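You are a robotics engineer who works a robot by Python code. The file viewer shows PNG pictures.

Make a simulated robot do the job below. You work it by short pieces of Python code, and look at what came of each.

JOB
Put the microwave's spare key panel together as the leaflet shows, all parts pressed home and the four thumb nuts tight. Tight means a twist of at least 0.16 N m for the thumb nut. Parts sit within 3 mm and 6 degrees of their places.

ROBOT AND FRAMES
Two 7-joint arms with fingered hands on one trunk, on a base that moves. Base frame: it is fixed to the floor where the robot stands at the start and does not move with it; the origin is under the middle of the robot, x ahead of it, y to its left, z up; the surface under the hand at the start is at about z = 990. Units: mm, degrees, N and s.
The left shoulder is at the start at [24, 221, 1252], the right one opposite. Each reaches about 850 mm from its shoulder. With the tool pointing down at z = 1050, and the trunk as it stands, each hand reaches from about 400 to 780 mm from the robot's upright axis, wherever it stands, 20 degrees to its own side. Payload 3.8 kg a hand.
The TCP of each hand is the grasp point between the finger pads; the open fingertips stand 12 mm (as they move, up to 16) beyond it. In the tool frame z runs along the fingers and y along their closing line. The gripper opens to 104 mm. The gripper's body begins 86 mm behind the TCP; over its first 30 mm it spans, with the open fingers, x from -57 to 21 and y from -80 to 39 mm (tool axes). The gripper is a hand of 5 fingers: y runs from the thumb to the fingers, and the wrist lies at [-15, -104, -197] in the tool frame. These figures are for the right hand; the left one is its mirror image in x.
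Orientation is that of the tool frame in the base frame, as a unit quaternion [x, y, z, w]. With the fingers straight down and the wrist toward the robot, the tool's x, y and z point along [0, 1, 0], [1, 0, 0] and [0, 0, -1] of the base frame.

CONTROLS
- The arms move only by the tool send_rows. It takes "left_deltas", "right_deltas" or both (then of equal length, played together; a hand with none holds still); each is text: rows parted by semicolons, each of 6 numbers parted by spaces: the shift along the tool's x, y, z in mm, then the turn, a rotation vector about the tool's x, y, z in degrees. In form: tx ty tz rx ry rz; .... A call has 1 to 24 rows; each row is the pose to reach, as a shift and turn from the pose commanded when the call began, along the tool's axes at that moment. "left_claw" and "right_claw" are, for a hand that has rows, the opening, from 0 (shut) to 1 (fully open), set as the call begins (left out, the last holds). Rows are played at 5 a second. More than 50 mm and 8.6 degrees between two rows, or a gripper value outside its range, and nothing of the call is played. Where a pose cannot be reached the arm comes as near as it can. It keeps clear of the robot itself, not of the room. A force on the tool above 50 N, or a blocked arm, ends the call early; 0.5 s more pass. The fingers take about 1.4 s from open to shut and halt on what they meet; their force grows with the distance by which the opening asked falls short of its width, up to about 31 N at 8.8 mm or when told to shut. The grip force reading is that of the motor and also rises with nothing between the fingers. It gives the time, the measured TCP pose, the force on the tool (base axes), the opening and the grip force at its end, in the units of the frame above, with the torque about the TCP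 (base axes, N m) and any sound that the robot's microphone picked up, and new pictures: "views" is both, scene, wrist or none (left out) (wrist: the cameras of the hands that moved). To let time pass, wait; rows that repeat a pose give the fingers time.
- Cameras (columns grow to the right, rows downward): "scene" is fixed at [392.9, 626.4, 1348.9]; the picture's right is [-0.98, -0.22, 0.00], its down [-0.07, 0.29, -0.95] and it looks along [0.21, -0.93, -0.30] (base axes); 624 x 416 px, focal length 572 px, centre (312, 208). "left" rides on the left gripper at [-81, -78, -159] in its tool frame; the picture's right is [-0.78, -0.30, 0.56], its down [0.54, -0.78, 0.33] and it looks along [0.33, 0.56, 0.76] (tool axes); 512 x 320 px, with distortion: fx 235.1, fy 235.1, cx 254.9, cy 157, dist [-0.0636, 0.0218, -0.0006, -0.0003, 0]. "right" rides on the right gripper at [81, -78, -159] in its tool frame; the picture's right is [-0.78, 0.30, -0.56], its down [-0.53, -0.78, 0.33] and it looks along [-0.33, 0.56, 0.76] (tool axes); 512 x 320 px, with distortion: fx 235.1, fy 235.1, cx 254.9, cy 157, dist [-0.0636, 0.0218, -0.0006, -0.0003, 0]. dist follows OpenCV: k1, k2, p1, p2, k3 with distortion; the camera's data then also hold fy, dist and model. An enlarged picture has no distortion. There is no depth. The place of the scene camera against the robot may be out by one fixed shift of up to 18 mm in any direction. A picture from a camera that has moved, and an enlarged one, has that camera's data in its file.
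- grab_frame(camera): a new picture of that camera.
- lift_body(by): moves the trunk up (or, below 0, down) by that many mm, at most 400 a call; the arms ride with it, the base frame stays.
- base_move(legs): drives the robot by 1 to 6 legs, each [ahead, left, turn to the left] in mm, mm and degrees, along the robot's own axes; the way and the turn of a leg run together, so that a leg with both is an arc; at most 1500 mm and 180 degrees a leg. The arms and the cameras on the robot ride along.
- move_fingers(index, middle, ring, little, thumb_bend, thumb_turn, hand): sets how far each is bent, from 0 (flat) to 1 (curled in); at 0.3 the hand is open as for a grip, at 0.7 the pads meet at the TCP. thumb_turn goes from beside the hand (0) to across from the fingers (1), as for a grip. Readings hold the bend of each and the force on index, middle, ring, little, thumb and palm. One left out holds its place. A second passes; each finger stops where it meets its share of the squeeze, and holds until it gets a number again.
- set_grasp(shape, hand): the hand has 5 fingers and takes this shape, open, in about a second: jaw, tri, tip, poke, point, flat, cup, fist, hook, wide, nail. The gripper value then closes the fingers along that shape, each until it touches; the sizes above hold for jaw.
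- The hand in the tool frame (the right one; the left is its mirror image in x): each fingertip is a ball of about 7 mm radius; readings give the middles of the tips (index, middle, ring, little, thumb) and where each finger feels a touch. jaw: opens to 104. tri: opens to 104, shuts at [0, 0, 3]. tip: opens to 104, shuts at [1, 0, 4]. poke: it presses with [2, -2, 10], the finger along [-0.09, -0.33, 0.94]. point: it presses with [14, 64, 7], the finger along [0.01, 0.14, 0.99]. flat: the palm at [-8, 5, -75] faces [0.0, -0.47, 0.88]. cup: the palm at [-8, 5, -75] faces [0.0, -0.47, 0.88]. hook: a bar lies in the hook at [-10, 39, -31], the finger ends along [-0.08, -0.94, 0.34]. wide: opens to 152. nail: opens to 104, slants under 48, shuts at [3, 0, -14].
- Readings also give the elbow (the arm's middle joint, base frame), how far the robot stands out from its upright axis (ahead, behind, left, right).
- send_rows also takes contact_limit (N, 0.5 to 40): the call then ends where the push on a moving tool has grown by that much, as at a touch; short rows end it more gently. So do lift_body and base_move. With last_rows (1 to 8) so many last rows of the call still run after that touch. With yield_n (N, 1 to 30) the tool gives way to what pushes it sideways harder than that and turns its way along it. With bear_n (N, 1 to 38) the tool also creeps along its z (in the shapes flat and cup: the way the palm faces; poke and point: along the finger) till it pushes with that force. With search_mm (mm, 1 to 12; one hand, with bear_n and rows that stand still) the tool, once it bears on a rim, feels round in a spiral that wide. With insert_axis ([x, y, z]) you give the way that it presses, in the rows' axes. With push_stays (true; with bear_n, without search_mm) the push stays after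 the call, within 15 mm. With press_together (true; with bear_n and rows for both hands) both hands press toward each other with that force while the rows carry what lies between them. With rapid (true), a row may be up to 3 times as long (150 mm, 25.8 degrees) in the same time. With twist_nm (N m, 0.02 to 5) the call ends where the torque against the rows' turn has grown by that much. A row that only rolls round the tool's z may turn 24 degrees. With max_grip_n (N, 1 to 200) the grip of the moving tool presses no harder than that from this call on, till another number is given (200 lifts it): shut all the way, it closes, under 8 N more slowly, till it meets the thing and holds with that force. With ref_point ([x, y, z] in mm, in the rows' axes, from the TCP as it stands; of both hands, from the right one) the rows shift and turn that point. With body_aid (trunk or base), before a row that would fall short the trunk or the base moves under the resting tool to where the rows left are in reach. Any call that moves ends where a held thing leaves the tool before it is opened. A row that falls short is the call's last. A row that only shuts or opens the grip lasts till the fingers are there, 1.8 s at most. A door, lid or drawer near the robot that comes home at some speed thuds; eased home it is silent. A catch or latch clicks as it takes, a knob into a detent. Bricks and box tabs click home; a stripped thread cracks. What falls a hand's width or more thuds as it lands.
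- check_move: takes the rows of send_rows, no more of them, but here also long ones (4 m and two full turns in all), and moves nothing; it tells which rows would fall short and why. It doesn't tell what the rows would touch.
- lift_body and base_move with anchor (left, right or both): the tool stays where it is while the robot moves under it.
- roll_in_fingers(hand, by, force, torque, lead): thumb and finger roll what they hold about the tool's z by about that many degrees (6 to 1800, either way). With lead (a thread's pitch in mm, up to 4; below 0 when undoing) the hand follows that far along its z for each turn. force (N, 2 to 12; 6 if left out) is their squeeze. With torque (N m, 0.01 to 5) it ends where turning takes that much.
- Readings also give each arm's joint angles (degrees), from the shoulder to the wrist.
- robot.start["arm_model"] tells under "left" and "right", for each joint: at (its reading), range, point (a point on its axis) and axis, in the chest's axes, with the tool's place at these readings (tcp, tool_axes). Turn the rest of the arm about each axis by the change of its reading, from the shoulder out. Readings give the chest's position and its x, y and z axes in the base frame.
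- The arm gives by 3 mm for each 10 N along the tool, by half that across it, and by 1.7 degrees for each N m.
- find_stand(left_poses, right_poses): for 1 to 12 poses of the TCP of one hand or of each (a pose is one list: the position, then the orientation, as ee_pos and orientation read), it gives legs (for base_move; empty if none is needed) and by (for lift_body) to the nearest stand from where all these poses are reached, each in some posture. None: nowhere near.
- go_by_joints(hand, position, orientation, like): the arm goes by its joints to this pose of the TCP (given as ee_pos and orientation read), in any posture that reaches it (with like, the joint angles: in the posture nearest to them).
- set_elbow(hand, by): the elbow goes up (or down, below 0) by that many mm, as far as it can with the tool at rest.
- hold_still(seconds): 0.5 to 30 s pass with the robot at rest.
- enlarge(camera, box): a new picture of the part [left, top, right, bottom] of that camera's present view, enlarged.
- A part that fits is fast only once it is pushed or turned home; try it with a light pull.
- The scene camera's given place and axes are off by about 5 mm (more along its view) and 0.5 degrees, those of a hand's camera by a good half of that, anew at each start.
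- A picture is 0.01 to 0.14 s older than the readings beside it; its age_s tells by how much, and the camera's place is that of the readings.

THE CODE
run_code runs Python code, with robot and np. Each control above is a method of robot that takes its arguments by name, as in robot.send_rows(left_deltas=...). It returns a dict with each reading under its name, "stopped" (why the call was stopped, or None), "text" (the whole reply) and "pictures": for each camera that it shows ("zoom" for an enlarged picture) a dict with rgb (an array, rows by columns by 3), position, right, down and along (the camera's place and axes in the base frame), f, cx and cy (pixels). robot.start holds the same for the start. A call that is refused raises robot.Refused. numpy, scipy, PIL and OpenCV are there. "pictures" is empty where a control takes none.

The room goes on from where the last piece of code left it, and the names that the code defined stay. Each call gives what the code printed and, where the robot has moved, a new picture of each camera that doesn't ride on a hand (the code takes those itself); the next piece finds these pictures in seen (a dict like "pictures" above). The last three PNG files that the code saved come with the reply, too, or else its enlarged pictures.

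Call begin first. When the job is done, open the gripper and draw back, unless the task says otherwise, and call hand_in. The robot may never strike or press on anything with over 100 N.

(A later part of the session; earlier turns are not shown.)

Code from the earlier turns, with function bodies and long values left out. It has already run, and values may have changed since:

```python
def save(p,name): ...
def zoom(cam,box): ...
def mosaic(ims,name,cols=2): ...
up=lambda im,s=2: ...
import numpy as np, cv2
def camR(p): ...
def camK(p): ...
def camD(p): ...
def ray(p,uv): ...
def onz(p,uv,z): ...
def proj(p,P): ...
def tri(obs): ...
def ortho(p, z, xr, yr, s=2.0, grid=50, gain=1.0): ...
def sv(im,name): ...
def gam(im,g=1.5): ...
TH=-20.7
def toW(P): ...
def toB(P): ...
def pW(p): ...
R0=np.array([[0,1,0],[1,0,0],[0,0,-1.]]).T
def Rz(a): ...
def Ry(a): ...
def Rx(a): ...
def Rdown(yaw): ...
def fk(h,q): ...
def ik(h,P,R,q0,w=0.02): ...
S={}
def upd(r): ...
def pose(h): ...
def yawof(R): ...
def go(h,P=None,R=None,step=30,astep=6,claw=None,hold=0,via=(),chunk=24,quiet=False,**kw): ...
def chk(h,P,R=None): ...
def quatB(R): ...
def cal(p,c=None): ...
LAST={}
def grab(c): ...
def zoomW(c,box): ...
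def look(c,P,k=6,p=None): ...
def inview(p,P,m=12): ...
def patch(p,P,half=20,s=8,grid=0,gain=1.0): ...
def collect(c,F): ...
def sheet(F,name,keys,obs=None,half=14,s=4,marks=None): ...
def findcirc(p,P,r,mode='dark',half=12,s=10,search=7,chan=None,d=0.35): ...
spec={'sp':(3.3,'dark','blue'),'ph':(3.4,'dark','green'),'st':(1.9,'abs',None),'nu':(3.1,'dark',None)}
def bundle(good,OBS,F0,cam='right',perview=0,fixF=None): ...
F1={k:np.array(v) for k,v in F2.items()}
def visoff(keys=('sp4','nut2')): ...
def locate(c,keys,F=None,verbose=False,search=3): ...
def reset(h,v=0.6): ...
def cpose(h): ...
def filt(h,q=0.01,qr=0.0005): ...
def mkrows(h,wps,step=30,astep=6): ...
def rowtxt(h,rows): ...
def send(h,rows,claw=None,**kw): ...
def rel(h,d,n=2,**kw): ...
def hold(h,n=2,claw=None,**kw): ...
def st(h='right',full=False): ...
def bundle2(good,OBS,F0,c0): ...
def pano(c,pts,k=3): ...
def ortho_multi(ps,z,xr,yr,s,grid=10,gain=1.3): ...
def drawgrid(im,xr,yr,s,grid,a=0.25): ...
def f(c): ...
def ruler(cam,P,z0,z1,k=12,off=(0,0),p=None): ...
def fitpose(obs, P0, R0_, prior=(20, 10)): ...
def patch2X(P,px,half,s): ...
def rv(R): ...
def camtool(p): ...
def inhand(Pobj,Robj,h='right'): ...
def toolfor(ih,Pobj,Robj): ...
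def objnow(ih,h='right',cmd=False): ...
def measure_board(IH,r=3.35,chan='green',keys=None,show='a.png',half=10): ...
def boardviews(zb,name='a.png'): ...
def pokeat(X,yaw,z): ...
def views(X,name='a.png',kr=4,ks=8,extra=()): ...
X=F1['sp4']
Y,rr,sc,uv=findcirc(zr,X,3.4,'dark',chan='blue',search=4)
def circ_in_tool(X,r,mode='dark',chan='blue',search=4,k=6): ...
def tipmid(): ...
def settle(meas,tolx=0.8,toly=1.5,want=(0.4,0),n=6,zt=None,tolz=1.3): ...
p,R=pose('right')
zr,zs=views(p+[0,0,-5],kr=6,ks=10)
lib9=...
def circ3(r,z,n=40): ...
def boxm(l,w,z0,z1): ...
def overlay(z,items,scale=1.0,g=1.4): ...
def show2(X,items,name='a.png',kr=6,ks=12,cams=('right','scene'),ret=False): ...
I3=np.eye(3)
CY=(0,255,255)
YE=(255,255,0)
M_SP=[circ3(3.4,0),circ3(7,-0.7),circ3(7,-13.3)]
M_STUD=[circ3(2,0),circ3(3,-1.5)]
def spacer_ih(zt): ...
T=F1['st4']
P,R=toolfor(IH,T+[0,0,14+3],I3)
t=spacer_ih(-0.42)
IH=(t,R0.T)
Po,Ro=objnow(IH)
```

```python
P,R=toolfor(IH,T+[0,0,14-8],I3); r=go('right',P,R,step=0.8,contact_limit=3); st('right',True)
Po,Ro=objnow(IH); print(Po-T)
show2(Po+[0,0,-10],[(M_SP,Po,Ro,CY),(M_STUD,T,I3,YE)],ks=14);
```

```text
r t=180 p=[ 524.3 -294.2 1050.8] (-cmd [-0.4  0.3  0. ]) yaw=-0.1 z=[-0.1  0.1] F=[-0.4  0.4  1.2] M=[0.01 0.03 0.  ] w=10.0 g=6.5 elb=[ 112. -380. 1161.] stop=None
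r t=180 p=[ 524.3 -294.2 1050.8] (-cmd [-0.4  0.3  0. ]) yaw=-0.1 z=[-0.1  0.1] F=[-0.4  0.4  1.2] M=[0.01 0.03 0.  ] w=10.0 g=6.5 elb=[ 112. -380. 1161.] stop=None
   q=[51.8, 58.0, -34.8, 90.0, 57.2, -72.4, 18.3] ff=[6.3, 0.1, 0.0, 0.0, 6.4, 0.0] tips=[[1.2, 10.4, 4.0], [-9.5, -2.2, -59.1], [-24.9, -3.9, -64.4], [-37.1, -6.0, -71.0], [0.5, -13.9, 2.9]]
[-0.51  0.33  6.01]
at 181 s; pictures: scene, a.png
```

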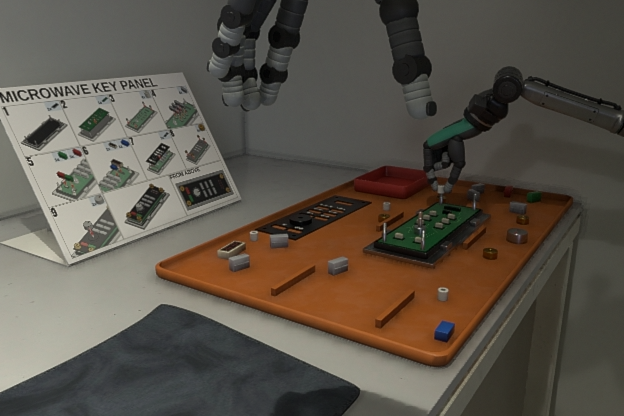

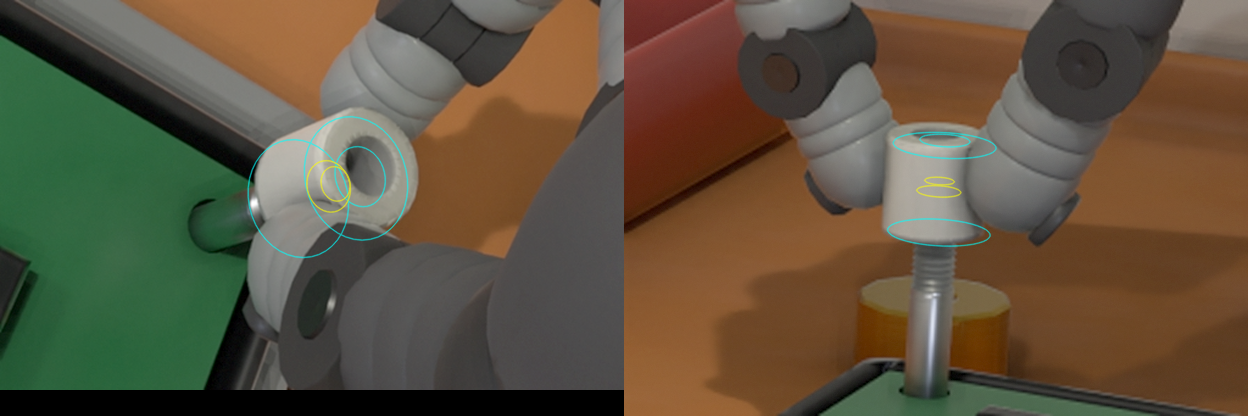

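```python
ZB=1014.3
P,R=toolfor(IH,[T[0],T[1],ZB+14-1.0],I3); r=go('right',P,R,step=1.5,contact_limit=5); st('right',True)
hold('right',3,claw=0.24)
p,R=cpose('right'); go('right',[p[0],p[1],1075],None,step=10,contact_limit=5)
show2(T+[0,0,-20],[(M_SP,[T[0],T[1],ZB+14],I3,CY),(M_STUD,T,I3,YE)],ks=14);
```

```text
r t=184 p=[ 524.8 -294.  1026.7] (-cmd [-0.   0.4 -0.1]) yaw=-0.1 z=[0. 0.] F=[-1.1  0.4  1.2] M=[0.02 0.01 0.  ] w=10.0 g=7.3 elb=[ 107. -381. 1154.] stop=None
r t=184 p=[ 524.8 -294.  1026.7] (-cmd [-0.   0.4 -0.1]) yaw=-0.1 z=[0. 0.] F=[-1.1  0.4  1.2] M=[0.02 0.01 0.  ] w=10.0 g=7.3 elb=[ 107. -381. 1154.] stop=None
   q=[49.1, 58.1, -35.2, 89.9, 56.3, -69.5, 18.7] ff=[7.3, 0.1, 0.1, 0.1, 6.7, 0.0] tips=[[1.2, 10.4, 4.0], [-9.5, -2.2, -59.1], [-24.9, -3.9, -64.4], [-37.1, -6.0, -71.0], [0.2, -14.0, 2.0]]
r t=188 p=[ 524.7 -294.4 1075.1] (-cmd [-0.  -0.1  0.1]) yaw=-0.1 z=[0. 0.] F=[0.1 0.4 0.3] M=[-0.01  0.02  0.01] w=23.5 g=0.1 elb=[ 115. -380. 1162.] stop=None
at 188 s; pictures: scene, a.png
```

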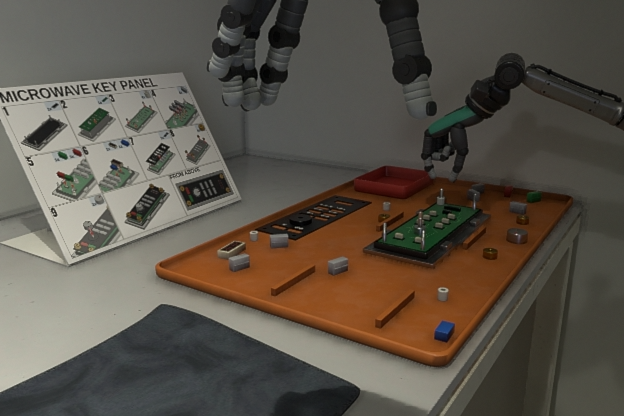

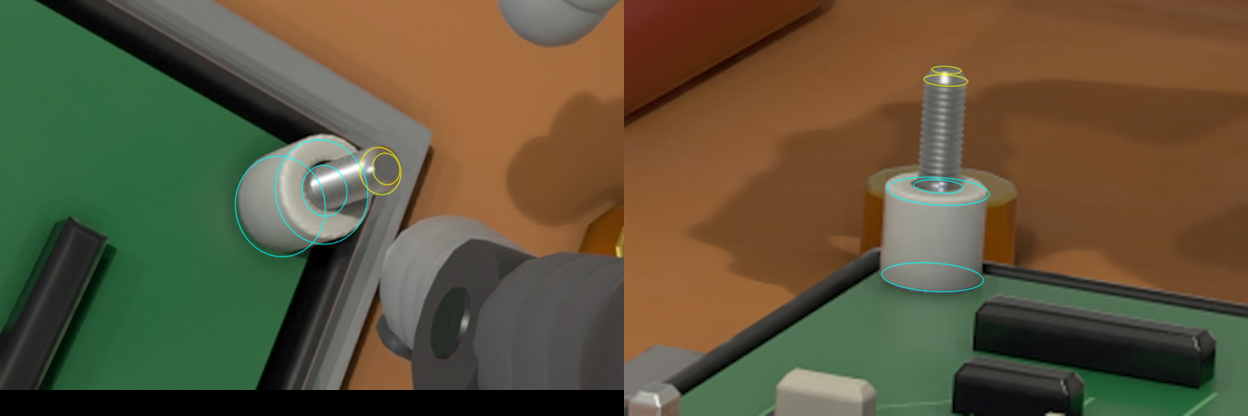

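```python
ZT=1090
def travel(X,yaw,claw=None,z=None):
    z=z or ZT; p,R=cpose('right')
    if p[2]<z-3: go('right',[p[0],p[1],z],None,step=20,quiet=True)
    r=go('right',[X[0],X[1],z],yaw,step=35,astep=7,claw=claw,quiet=True)
    if r['stopped'] or 'out of reach' in r['text']: st('right'); raise RuntimeError('travel')
def must(r):
    if r['stopped'] or 'out of reach' in r['text']: st('right',True); raise RuntimeError('stopped')
def pick_spacer(k,yaw):
    X=F1[k]; R=Rdown(yaw); P=X-R@np.array([0.4,-0.3,0])
    travel(P,yaw,claw=0.30)
    must(go('right',(P[0],P[1],1025),yaw,step=20,hold=1,quiet=True))
    must(go('right',(P[0],P[1],1008),yaw,step=3,contact_limit=4,hold=1))
    settle(lambda:circ_in_tool(X,3.4)[0],zt=1008,want=(0.4,-0.3))
    zt=pose('right')[0][2]-X[2]
    hold('right',6,claw=0.0,max_grip_n=7); st('right')
    assert 7<S['right_gripper_width']<15
    go('right',(P[0],P[1],1030),yaw,step=6,quiet=True); go('right',(P[0],P[1],ZT),yaw,step=20,hold=1,quiet=True)
    assert 7<S['right_gripper_width']<15
    return zt
def place_spacer(k,yaw,zt,ims):
    T=F1[k]; t=spacer_ih(zt); IH=(t,R0.T); Ro=Rz(yaw)
    P,R=toolfor(IH,T+[0,0,14+10],Ro); travel(P,yaw); go('right',P,R,step=15,hold=1,quiet=True)
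    t=spacer_ih(zt); IH=(t,R0.T)
    P,R=toolfor(IH,T+[0,0,14+3],Ro); go('right',P,R,step=4,hold=1)
    Po,Ro_=objnow(IH); ims+=show2(Po+[0,0,-10],[(M_SP,Po,Ro_,CY),(M_STUD,T,I3,YE)],ks=14,ret=True)[0]
    P,R=toolfor(IH,T+[0,0,14-8],Ro); r=go('right',P,R,step=0.8,contact_limit=3)
    Po,Ro_=objnow(IH); print(Po-T)
    if Po[2]-T[2]>10:
        ims+=show2(Po+[0,0,-10],[(M_SP,Po,Ro_,CY),(M_STUD,T,I3,YE)],ks=14,ret=True)[0]; return False
    P,R=toolfor(IH,[T[0],T[1],ZB+14-0.7],Ro); r=go('right',P,R,step=1.5,contact_limit=5)
    hold('right',3,claw=0.24)
    p,R=cpose('right'); go('right',[p[0],p[1],1075],None,step=10,contact_limit=5)
    ims+=show2(T+[0,0,-20],[(M_SP,[T[0],T[1],ZB+14],I3,CY),(M_STUD,T,I3,YE)],ks=14,ret=True)[0]
    return True
print(chk('right',F1['sp3'],0).split('\n')[0]); print(chk('right',F1['sp1'],0).split('\n')[0]); print(chk('right',F1['sp2'],0))
ims=[]
zt=pick_spacer('sp3',0); ok=place_spacer('st3',0,zt,ims); mosaic(ims,'a.png')
if ok:
    zt=pick_spacer('sp1',10); ok=place_spacer('st1',0,zt,ims); mosaic(ims,'a.png')
```

```text
every row is in reach
every row is in reach
right hand would fall short: row 3 (row 3: the arm is stretched; short by 80.0 mm and 0.0 degrees; no clear posture reaches the last pose from here; it does with the base 100.0 mm ahead and 0.0 to the left and the trunk moved by -150.0; with body_aid the robot looks for a place from which the rows are in reach)
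right fingertips at the last pose, as now bent (base frame): [[713.0, -250.0, 1004.0], [688.0, -249.0, 1056.0], [679.0, -264.0, 1064.0], [674.0, -275.0, 1070.0], [676.0, -236.0, 1005.0]]
r t=193 p=[ 623.6 -261.2 1006.8] (-cmd [ 0.3  0.6 -1. ]) yaw=-0.1 z=[0. 0.] F=[ 0.2 -0.   1.1] M=[ 0.03  0.03 -0.01] w=28.7 g=0.2 elb=[ 197. -305. 1155.] stop=None
   settle [ 1.8 -1.3] -1.2
   settle [-0.44  0.67] 0.8
r t=197 p=[ 622.7 -260.3 1008.9] (-cmd [-0.1  0.7  0.8]) yaw=-0.1 z=[0. 0.] F=[-0.2 -0.9 -0.6] M=[-0.    0.01  0.  ] w=10.5 g=7.0 elb=[ 196. -305. 1156.] stop=None
   in hand [-1.89 -0.68  0.42] 3.47 5.4
   in hand [-3.58  0.59  0.42] 3.46 5.7
r t=202 p=[ 456.6 -290.3 1060.4] (-cmd [ 0.4 -0.1 -1.8]) yaw=-0.1 z=[0. 0.] F=[-0.8 -0.4 -0.1] M=[-0.02  0.02  0.01] w=9.7 g=6.5 elb=[  51. -419. 1186.] stop=None
r t=205 p=[ 455.6 -290.7 1052.2] (-cmd [-0.4 -0.5  0.5]) yaw=-0.1 z=[ 0.1 -0.1] F=[ 1.5 -1.2  0.3] M=[-0.03  0.01 -0.01] w=9.8 g=7.2 elb=[  49. -419. 1187.] stop=None
[-0.5  -0.62  6.61]
r t=209 p=[ 457.  -290.4 1027. ] (-cmd [ 0.7 -0.3 -0.9]) yaw=-0.1 z=[0. 0.] F=[ 0.4  0.  -0.5] M=[ 0.   -0.04 -0.01] w=7.9 g=3.3 elb=[  48. -417. 1187.] stop=None
r t=213 p=[ 457.2 -288.2 1075.7] (-cmd [0.7 1.7 0.6]) yaw=-0.1 z=[ 0.1 -0.1] F=[-0.   0.4 -0.1] M=[-0.02  0.   -0.01] w=22.9 g=0.1 elb=[  51. -418. 1192.] stop=None
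r t=220 p=[ 380.2   53.6 1007.1] (-cmd [-0.  -1.3 -0.7]) yaw=10.0 z=[-0.1 -0.1] F=[ 0.2 -1.1  1.8] M=[-0.02  0.02 -0.01] w=31.9 g=0.1 elb=[ 185. -275. 1098.] stop=None
   settle [2.69 0.59] -0.9
   settle [0.01 1.1 ] -0.5
r t=222 p=[ 379.1   55.7 1007.6] (-cmd [-0.7 -0.  -0.1]) yaw=10.0 z=[ 0.  -0.2] F=[1.4 0.6 1.7] M=[ 0.04 -0.02 -0.01] w=8.2 g=6.7 elb=[ 184. -271. 1098.] stop=None
   in hand [ 1.2  -1.91 -0.91] 3.38 6.4
   in hand [ 0.83  1.1  -0.9 ] 3.42 6.5
r t=228 p=[ 456.   -52.5 1060.8] (-cmd [ 0.4  0.4 -0.4]) yaw=0.3 z=[-0.   0.2] F=[-0.2  0.3  0.3] M=[-0.   -0.02 -0.03] w=6.3 g=6.9 elb=[ 175. -315. 1132.] stop=None
r t=231 p=[ 455.5  -54.1 1048.7] (-cmd [ 0.  -0.9 -1.3]) yaw=0.3 z=[-0.1  0.2] F=[-0.1  0.1  0. ] M=[ 0.02  0.01 -0.02] w=6.1 g=7.4 elb=[ 172. -318. 1125.] stop=None
[ 0.04 -1.08  4.41]
r t=235 p=[ 454.6  -52.5 1027.8] (-cmd [-0.7  0.4  0.9]) yaw=0.3 z=[-0.   0.2] F=[-0.3 -0.6  2.3] M=[0.02 0.01 0.02] w=6.0 g=6.9 elb=[ 163. -319. 1122.] stop=None
r t=239 p=[ 455.3  -53.8 1074.9] (-cmd [-0.1 -0.8 -0.1]) yaw=0.3 z=[-0.   0.2] F=[ 0.7  0.3 -0.2] M=[ 0.03  0.03 -0.01] w=25.7 g=0.1 elb=[ 180. -313. 1135.] stop=None
at 239 s; pictures: scene, a.png
```

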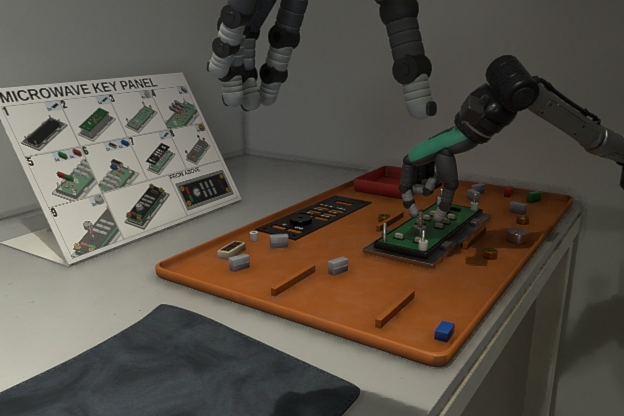

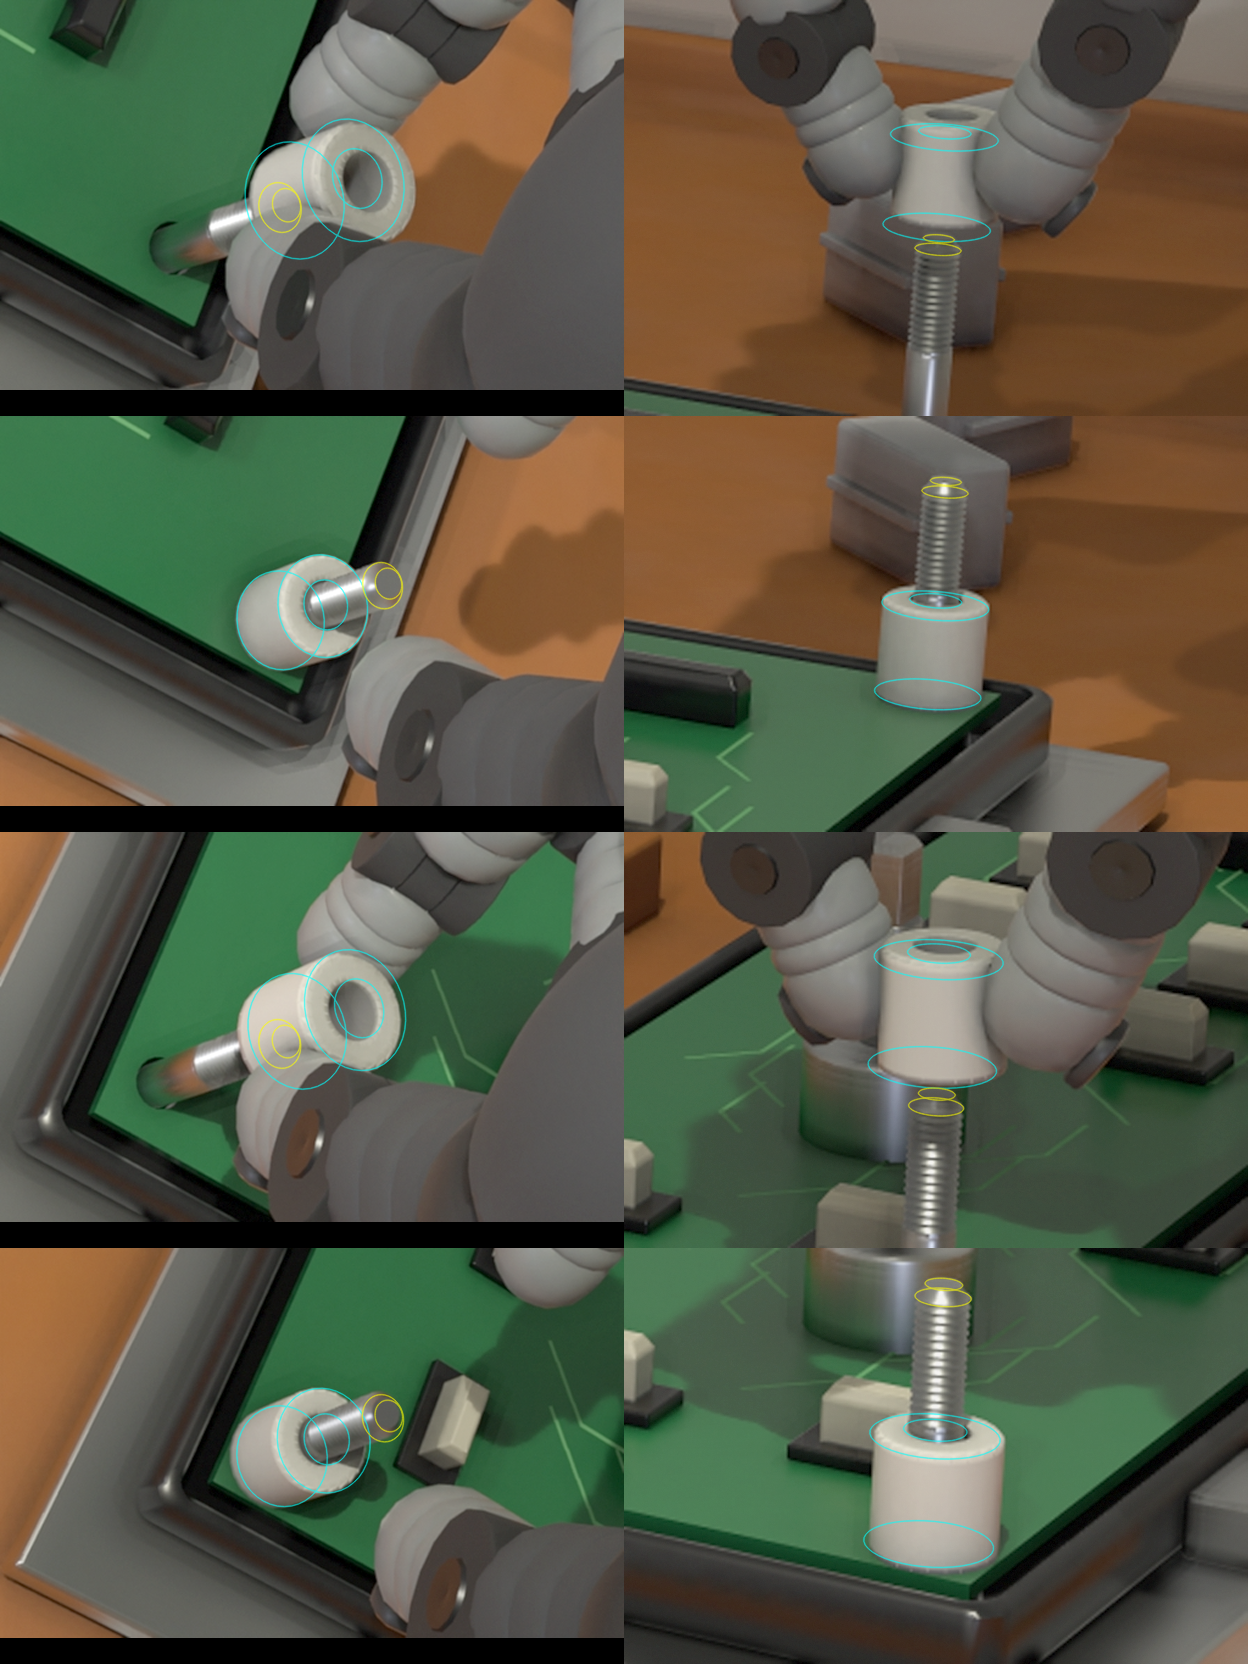

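```python
def basepose():
    x,y,h=S['robot x, y, heading']; w=toW([x,y,0]); return np.array([w[0],w[1],h-TH])
def base_to(u,v,hd):
    b=basepose(); d=Rz(-b[2])@np.array([u-b[0],v-b[1],0]); dh=hd-b[2]
    if dh>0 and u>b[0] or abs(dh)<0.3: legs=[[d[0],d[1],0]]+([[0,0,dh]] if abs(dh)>=0.3 else [])
    else: legs=[[d[0],d[1],0],[0,0,dh]]
    r=upd(robot.base_move(legs=[[float(x) for x in l] for l in legs])); reset('left'); reset('right')
    print('base',basepose(),r['stopped'],S['stands out']); st('right'); return r
print(chk('left',(400,330,1500),Ry(-50)@Rdown(0)))
go('left',(400,330,1500),Ry(-50)@Rdown(0),step=40,astep=8)
go('right',(455,-150,1150),0,step=30)
base_to(-8,78,20)
grab('scene'); p=grab('right'); sv(up(p['rgb']),'a.png')
```

```text
every row is in reach
left fingertips at the last pose, as now bent (base frame): [[526.0, 149.0, 1543.0], [533.0, 164.0, 1543.0], [537.0, 181.0, 1547.0], [527.0, 201.0, 1557.0], [457.0, 181.0, 1454.0]]
l t=241 p=[ 401.3  329.9 1501. ] (-cmd [ 0.6 -0.   0.5]) yaw=0.2 z=[43.9 -0.1] F=[-0.2 -1.1  0.4] M=[0.01 0.   0.03] w=103.9 g=0.0 elb=[  89.  562. 1320.] stop=None
r t=242 p=[ 455.2 -150.1 1149.3] (-cmd [ 0.2 -0.1 -0.6]) yaw=-0.1 z=[0.1 0.2] F=[-0.6 -0.4  0.5] M=[-0.01  0.02  0.03] w=25.7 g=0.0 elb=[ 150. -360. 1169.] stop=None
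base [-8.55 75.24 20.5 ] None [557.0, 366.0, 558.0, 516.0]
r t=245 p=[ 546.2   46.2 1148.6] (-cmd [0. 0. 0.]) yaw=20.5 z=[-0.1  0.2] F=[-0.1 -0.5  1. ] M=[-0.04  0.03  0.03] w=25.7 g=0.1 elb=[ 334. -256. 1170.] stop=None
at 245 s; pictures: scene, a.png
```

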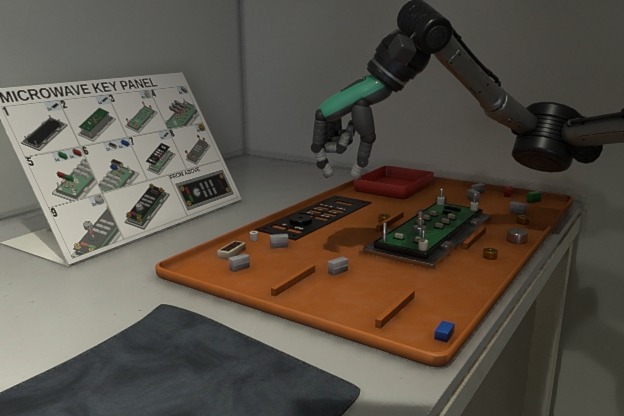

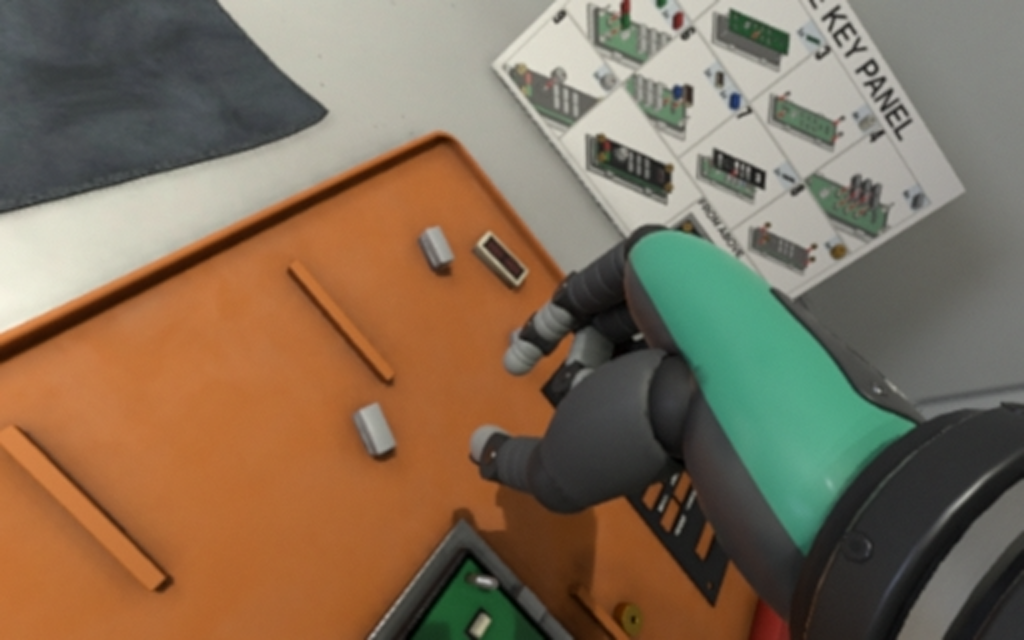

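```python
go('right',(640,20,1090),30,step=30,hold=1)
print(locate('right',['sp2'],verbose=True))
grab('right'); grab('scene')
K={'g1':(545,56),'g2':(677,128),'g3':(684,20)}
ims=[]
for k,X in K.items():
    z=look('right',(X[0],X[1],1006),5); ims.append(drawgrid(patch(z,(X[0],X[1],1014),25,8,gain=1.4),(X[0]-25,X[0]+25),(X[1]-25,X[1]+25),8,5))
mosaic(ims,'a.png',3)
mosaic([ruler('scene',(545,56),992,1018,12),ruler('scene',(677,128),992,1018,12),ruler('scene',(724,88),992,1012,10),ruler('scene',(344,150),992,1012,12)],'b.png')
print(LAST['right']['position'])
```

```text
r t=246 p=[ 639.8   19.9 1090.2] (-cmd [-0.1 -0.   0.1]) yaw=29.9 z=[ 0.3 -0.1] F=[0.8 0.2 0.1] M=[-0.   -0.05 -0.01] w=25.7 g=0.0 elb=[ 334. -250. 1158.] stop=None
sp2 [1.62 1.36 0.  ] 0.52 3.2
numpy/_core/fromnumeric.py:3860: RuntimeWarning: Mean of empty slice.
  return _methods._mean(a, axis=axis, dtype=dtype,
numpy/_core/_methods.py:144: RuntimeWarning: invalid value encountered in scalar divide
  ret = ret.dtype.type(ret / rcount)
(array([ 639.76,   19.92, 1090.2 ]), array([0., 0., 0., 0., 0., 0.]), 0, np.float64(nan))
[ 528.79   52.73 1246.12]
at 246 s; pictures: scene, a.png, b.png
```

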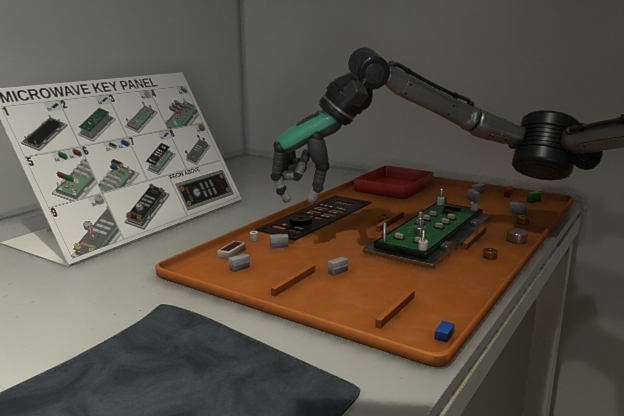

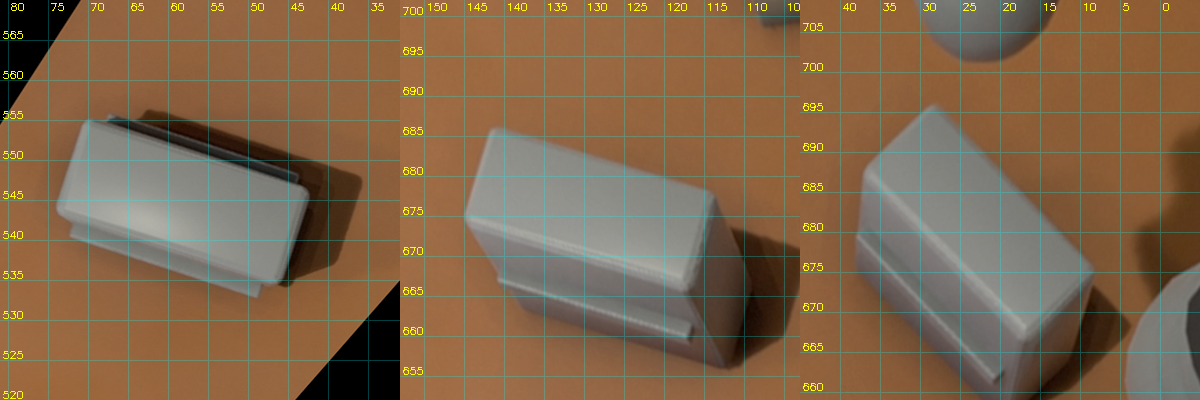

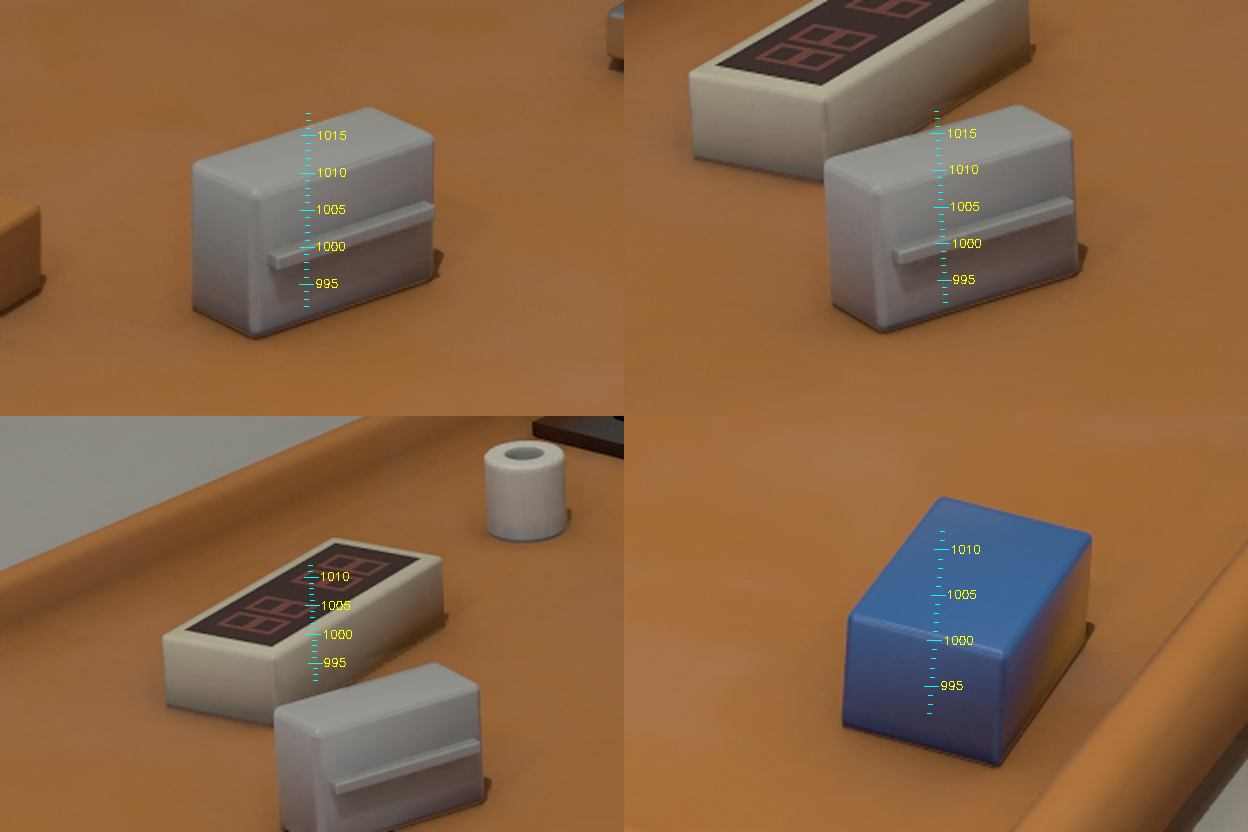

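```python
print(chk('right',F1['sp2'],40).split('\n')[0])
ims=[]
zt=pick_spacer('sp2',40); ok=place_spacer('st2',20,zt,ims); mosaic(ims,'a.png')
```

```text
every row is in reach
r t=250 p=[ 733.8   17.4 1007.2] (-cmd [-2.1 -0.8 -0.6]) yaw=40.2 z=[0. 0.] F=[ 0.   0.5 -1.2] M=[-0.02  0.03  0.  ] w=30.0 g=0.0 elb=[ 360. -178. 1160.] stop=None
   settle [-0.01  2.94] -0.8
   settle [-1.13 -0.39] 0.3
   settle [-0.5 -0.1] -0.1
r t=254 p=[ 737.8   18.9 1007.9] (-cmd [ 0.7  0.3 -0. ]) yaw=40.2 z=[0. 0.] F=[ 0.7 -0.8 -0.2] M=[-0.03 -0.   -0.02] w=11.7 g=6.6 elb=[ 360. -174. 1159.] stop=None
   in hand [ 1.56  1.3  -0.54] 3.41 5.9
   in hand [-0.46  0.72 -0.52] 3.43 6.3
r t=260 p=[ 522.4  -52.1 1063.1] (-cmd [ 0.6 -0.1  1.1]) yaw=19.9 z=[0.2 0.2] F=[ 0.  -0.3  0.2] M=[0.   0.02 0.01] w=11.6 g=7.0 elb=[ 239. -368. 1210.] stop=None
r t=263 p=[ 522.6  -52.2 1051.8] (-cmd [ 0.8 -0.3  0.9]) yaw=20.1 z=[0.2 0.2] F=[ 0.3 -0.1 -0.3] M=[-0.01 -0.    0.03] w=11.8 g=7.4 elb=[ 239. -366. 1207.] stop=None
[ 0.99 -0.31  7.14]
r t=266 p=[ 520.7  -52.4 1026.8] (-cmd [-0.8 -0.4 -0.2]) yaw=20.1 z=[0.2 0.2] F=[ 0.5 -0.5  0.7] M=[ 0.   -0.01  0.04] w=10.3 g=7.1 elb=[ 236. -369. 1206.] stop=None
r t=271 p=[ 521.2  -51.3 1073.8] (-cmd [-0.1  0.7 -1. ]) yaw=20.1 z=[0.2 0.2] F=[-0.4 -0.1  0.7] M=[ 0.   -0.01  0.01] w=23.5 g=0.1 elb=[ 241. -367. 1210.] stop=None
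at 271 s; pictures: scene, a.png
```

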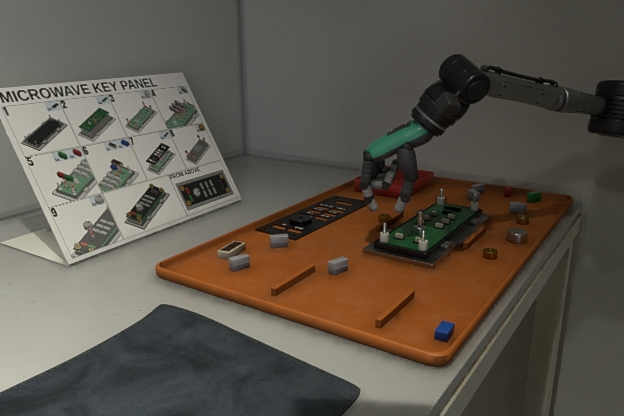

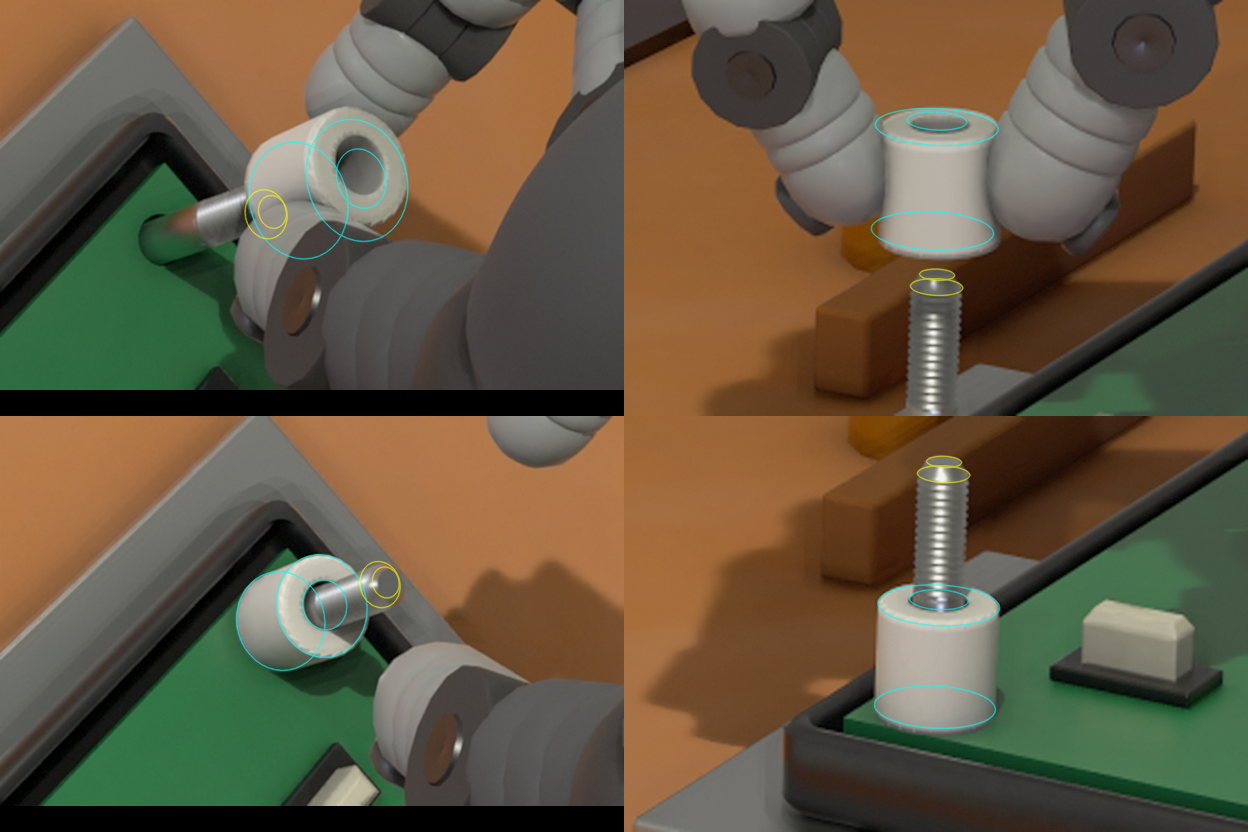

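```python
spec['st']=(2.0,'bright',None)
TV=[]
for P,yaw in [((570,-215,1090),15),((565,-290,1090),15),((565,-150,1090),15)]:
    go('right',P,yaw,step=30,hold=1,quiet=True); p=grab('right'); print(p['position'])
    pts=[(u,v,1016) for u in (468,511) for v in (-52,-74,-117,-159,-188,-217,-240,-268,-294)]
    TV.append([look('right',X,5) for X in pts if inview(p,X,10)])
mosaic([ortho_multi(t,1024,(445,535),(-305,-40),4.6,grid=10) for t in TV],'a.png',1)
```

```text
[ 471.35 -158.36 1246.94]
[ 465.05 -232.47 1249.63]
[ 469.02  -89.65 1249.04]
at 275 s; pictures: scene, a.png
```

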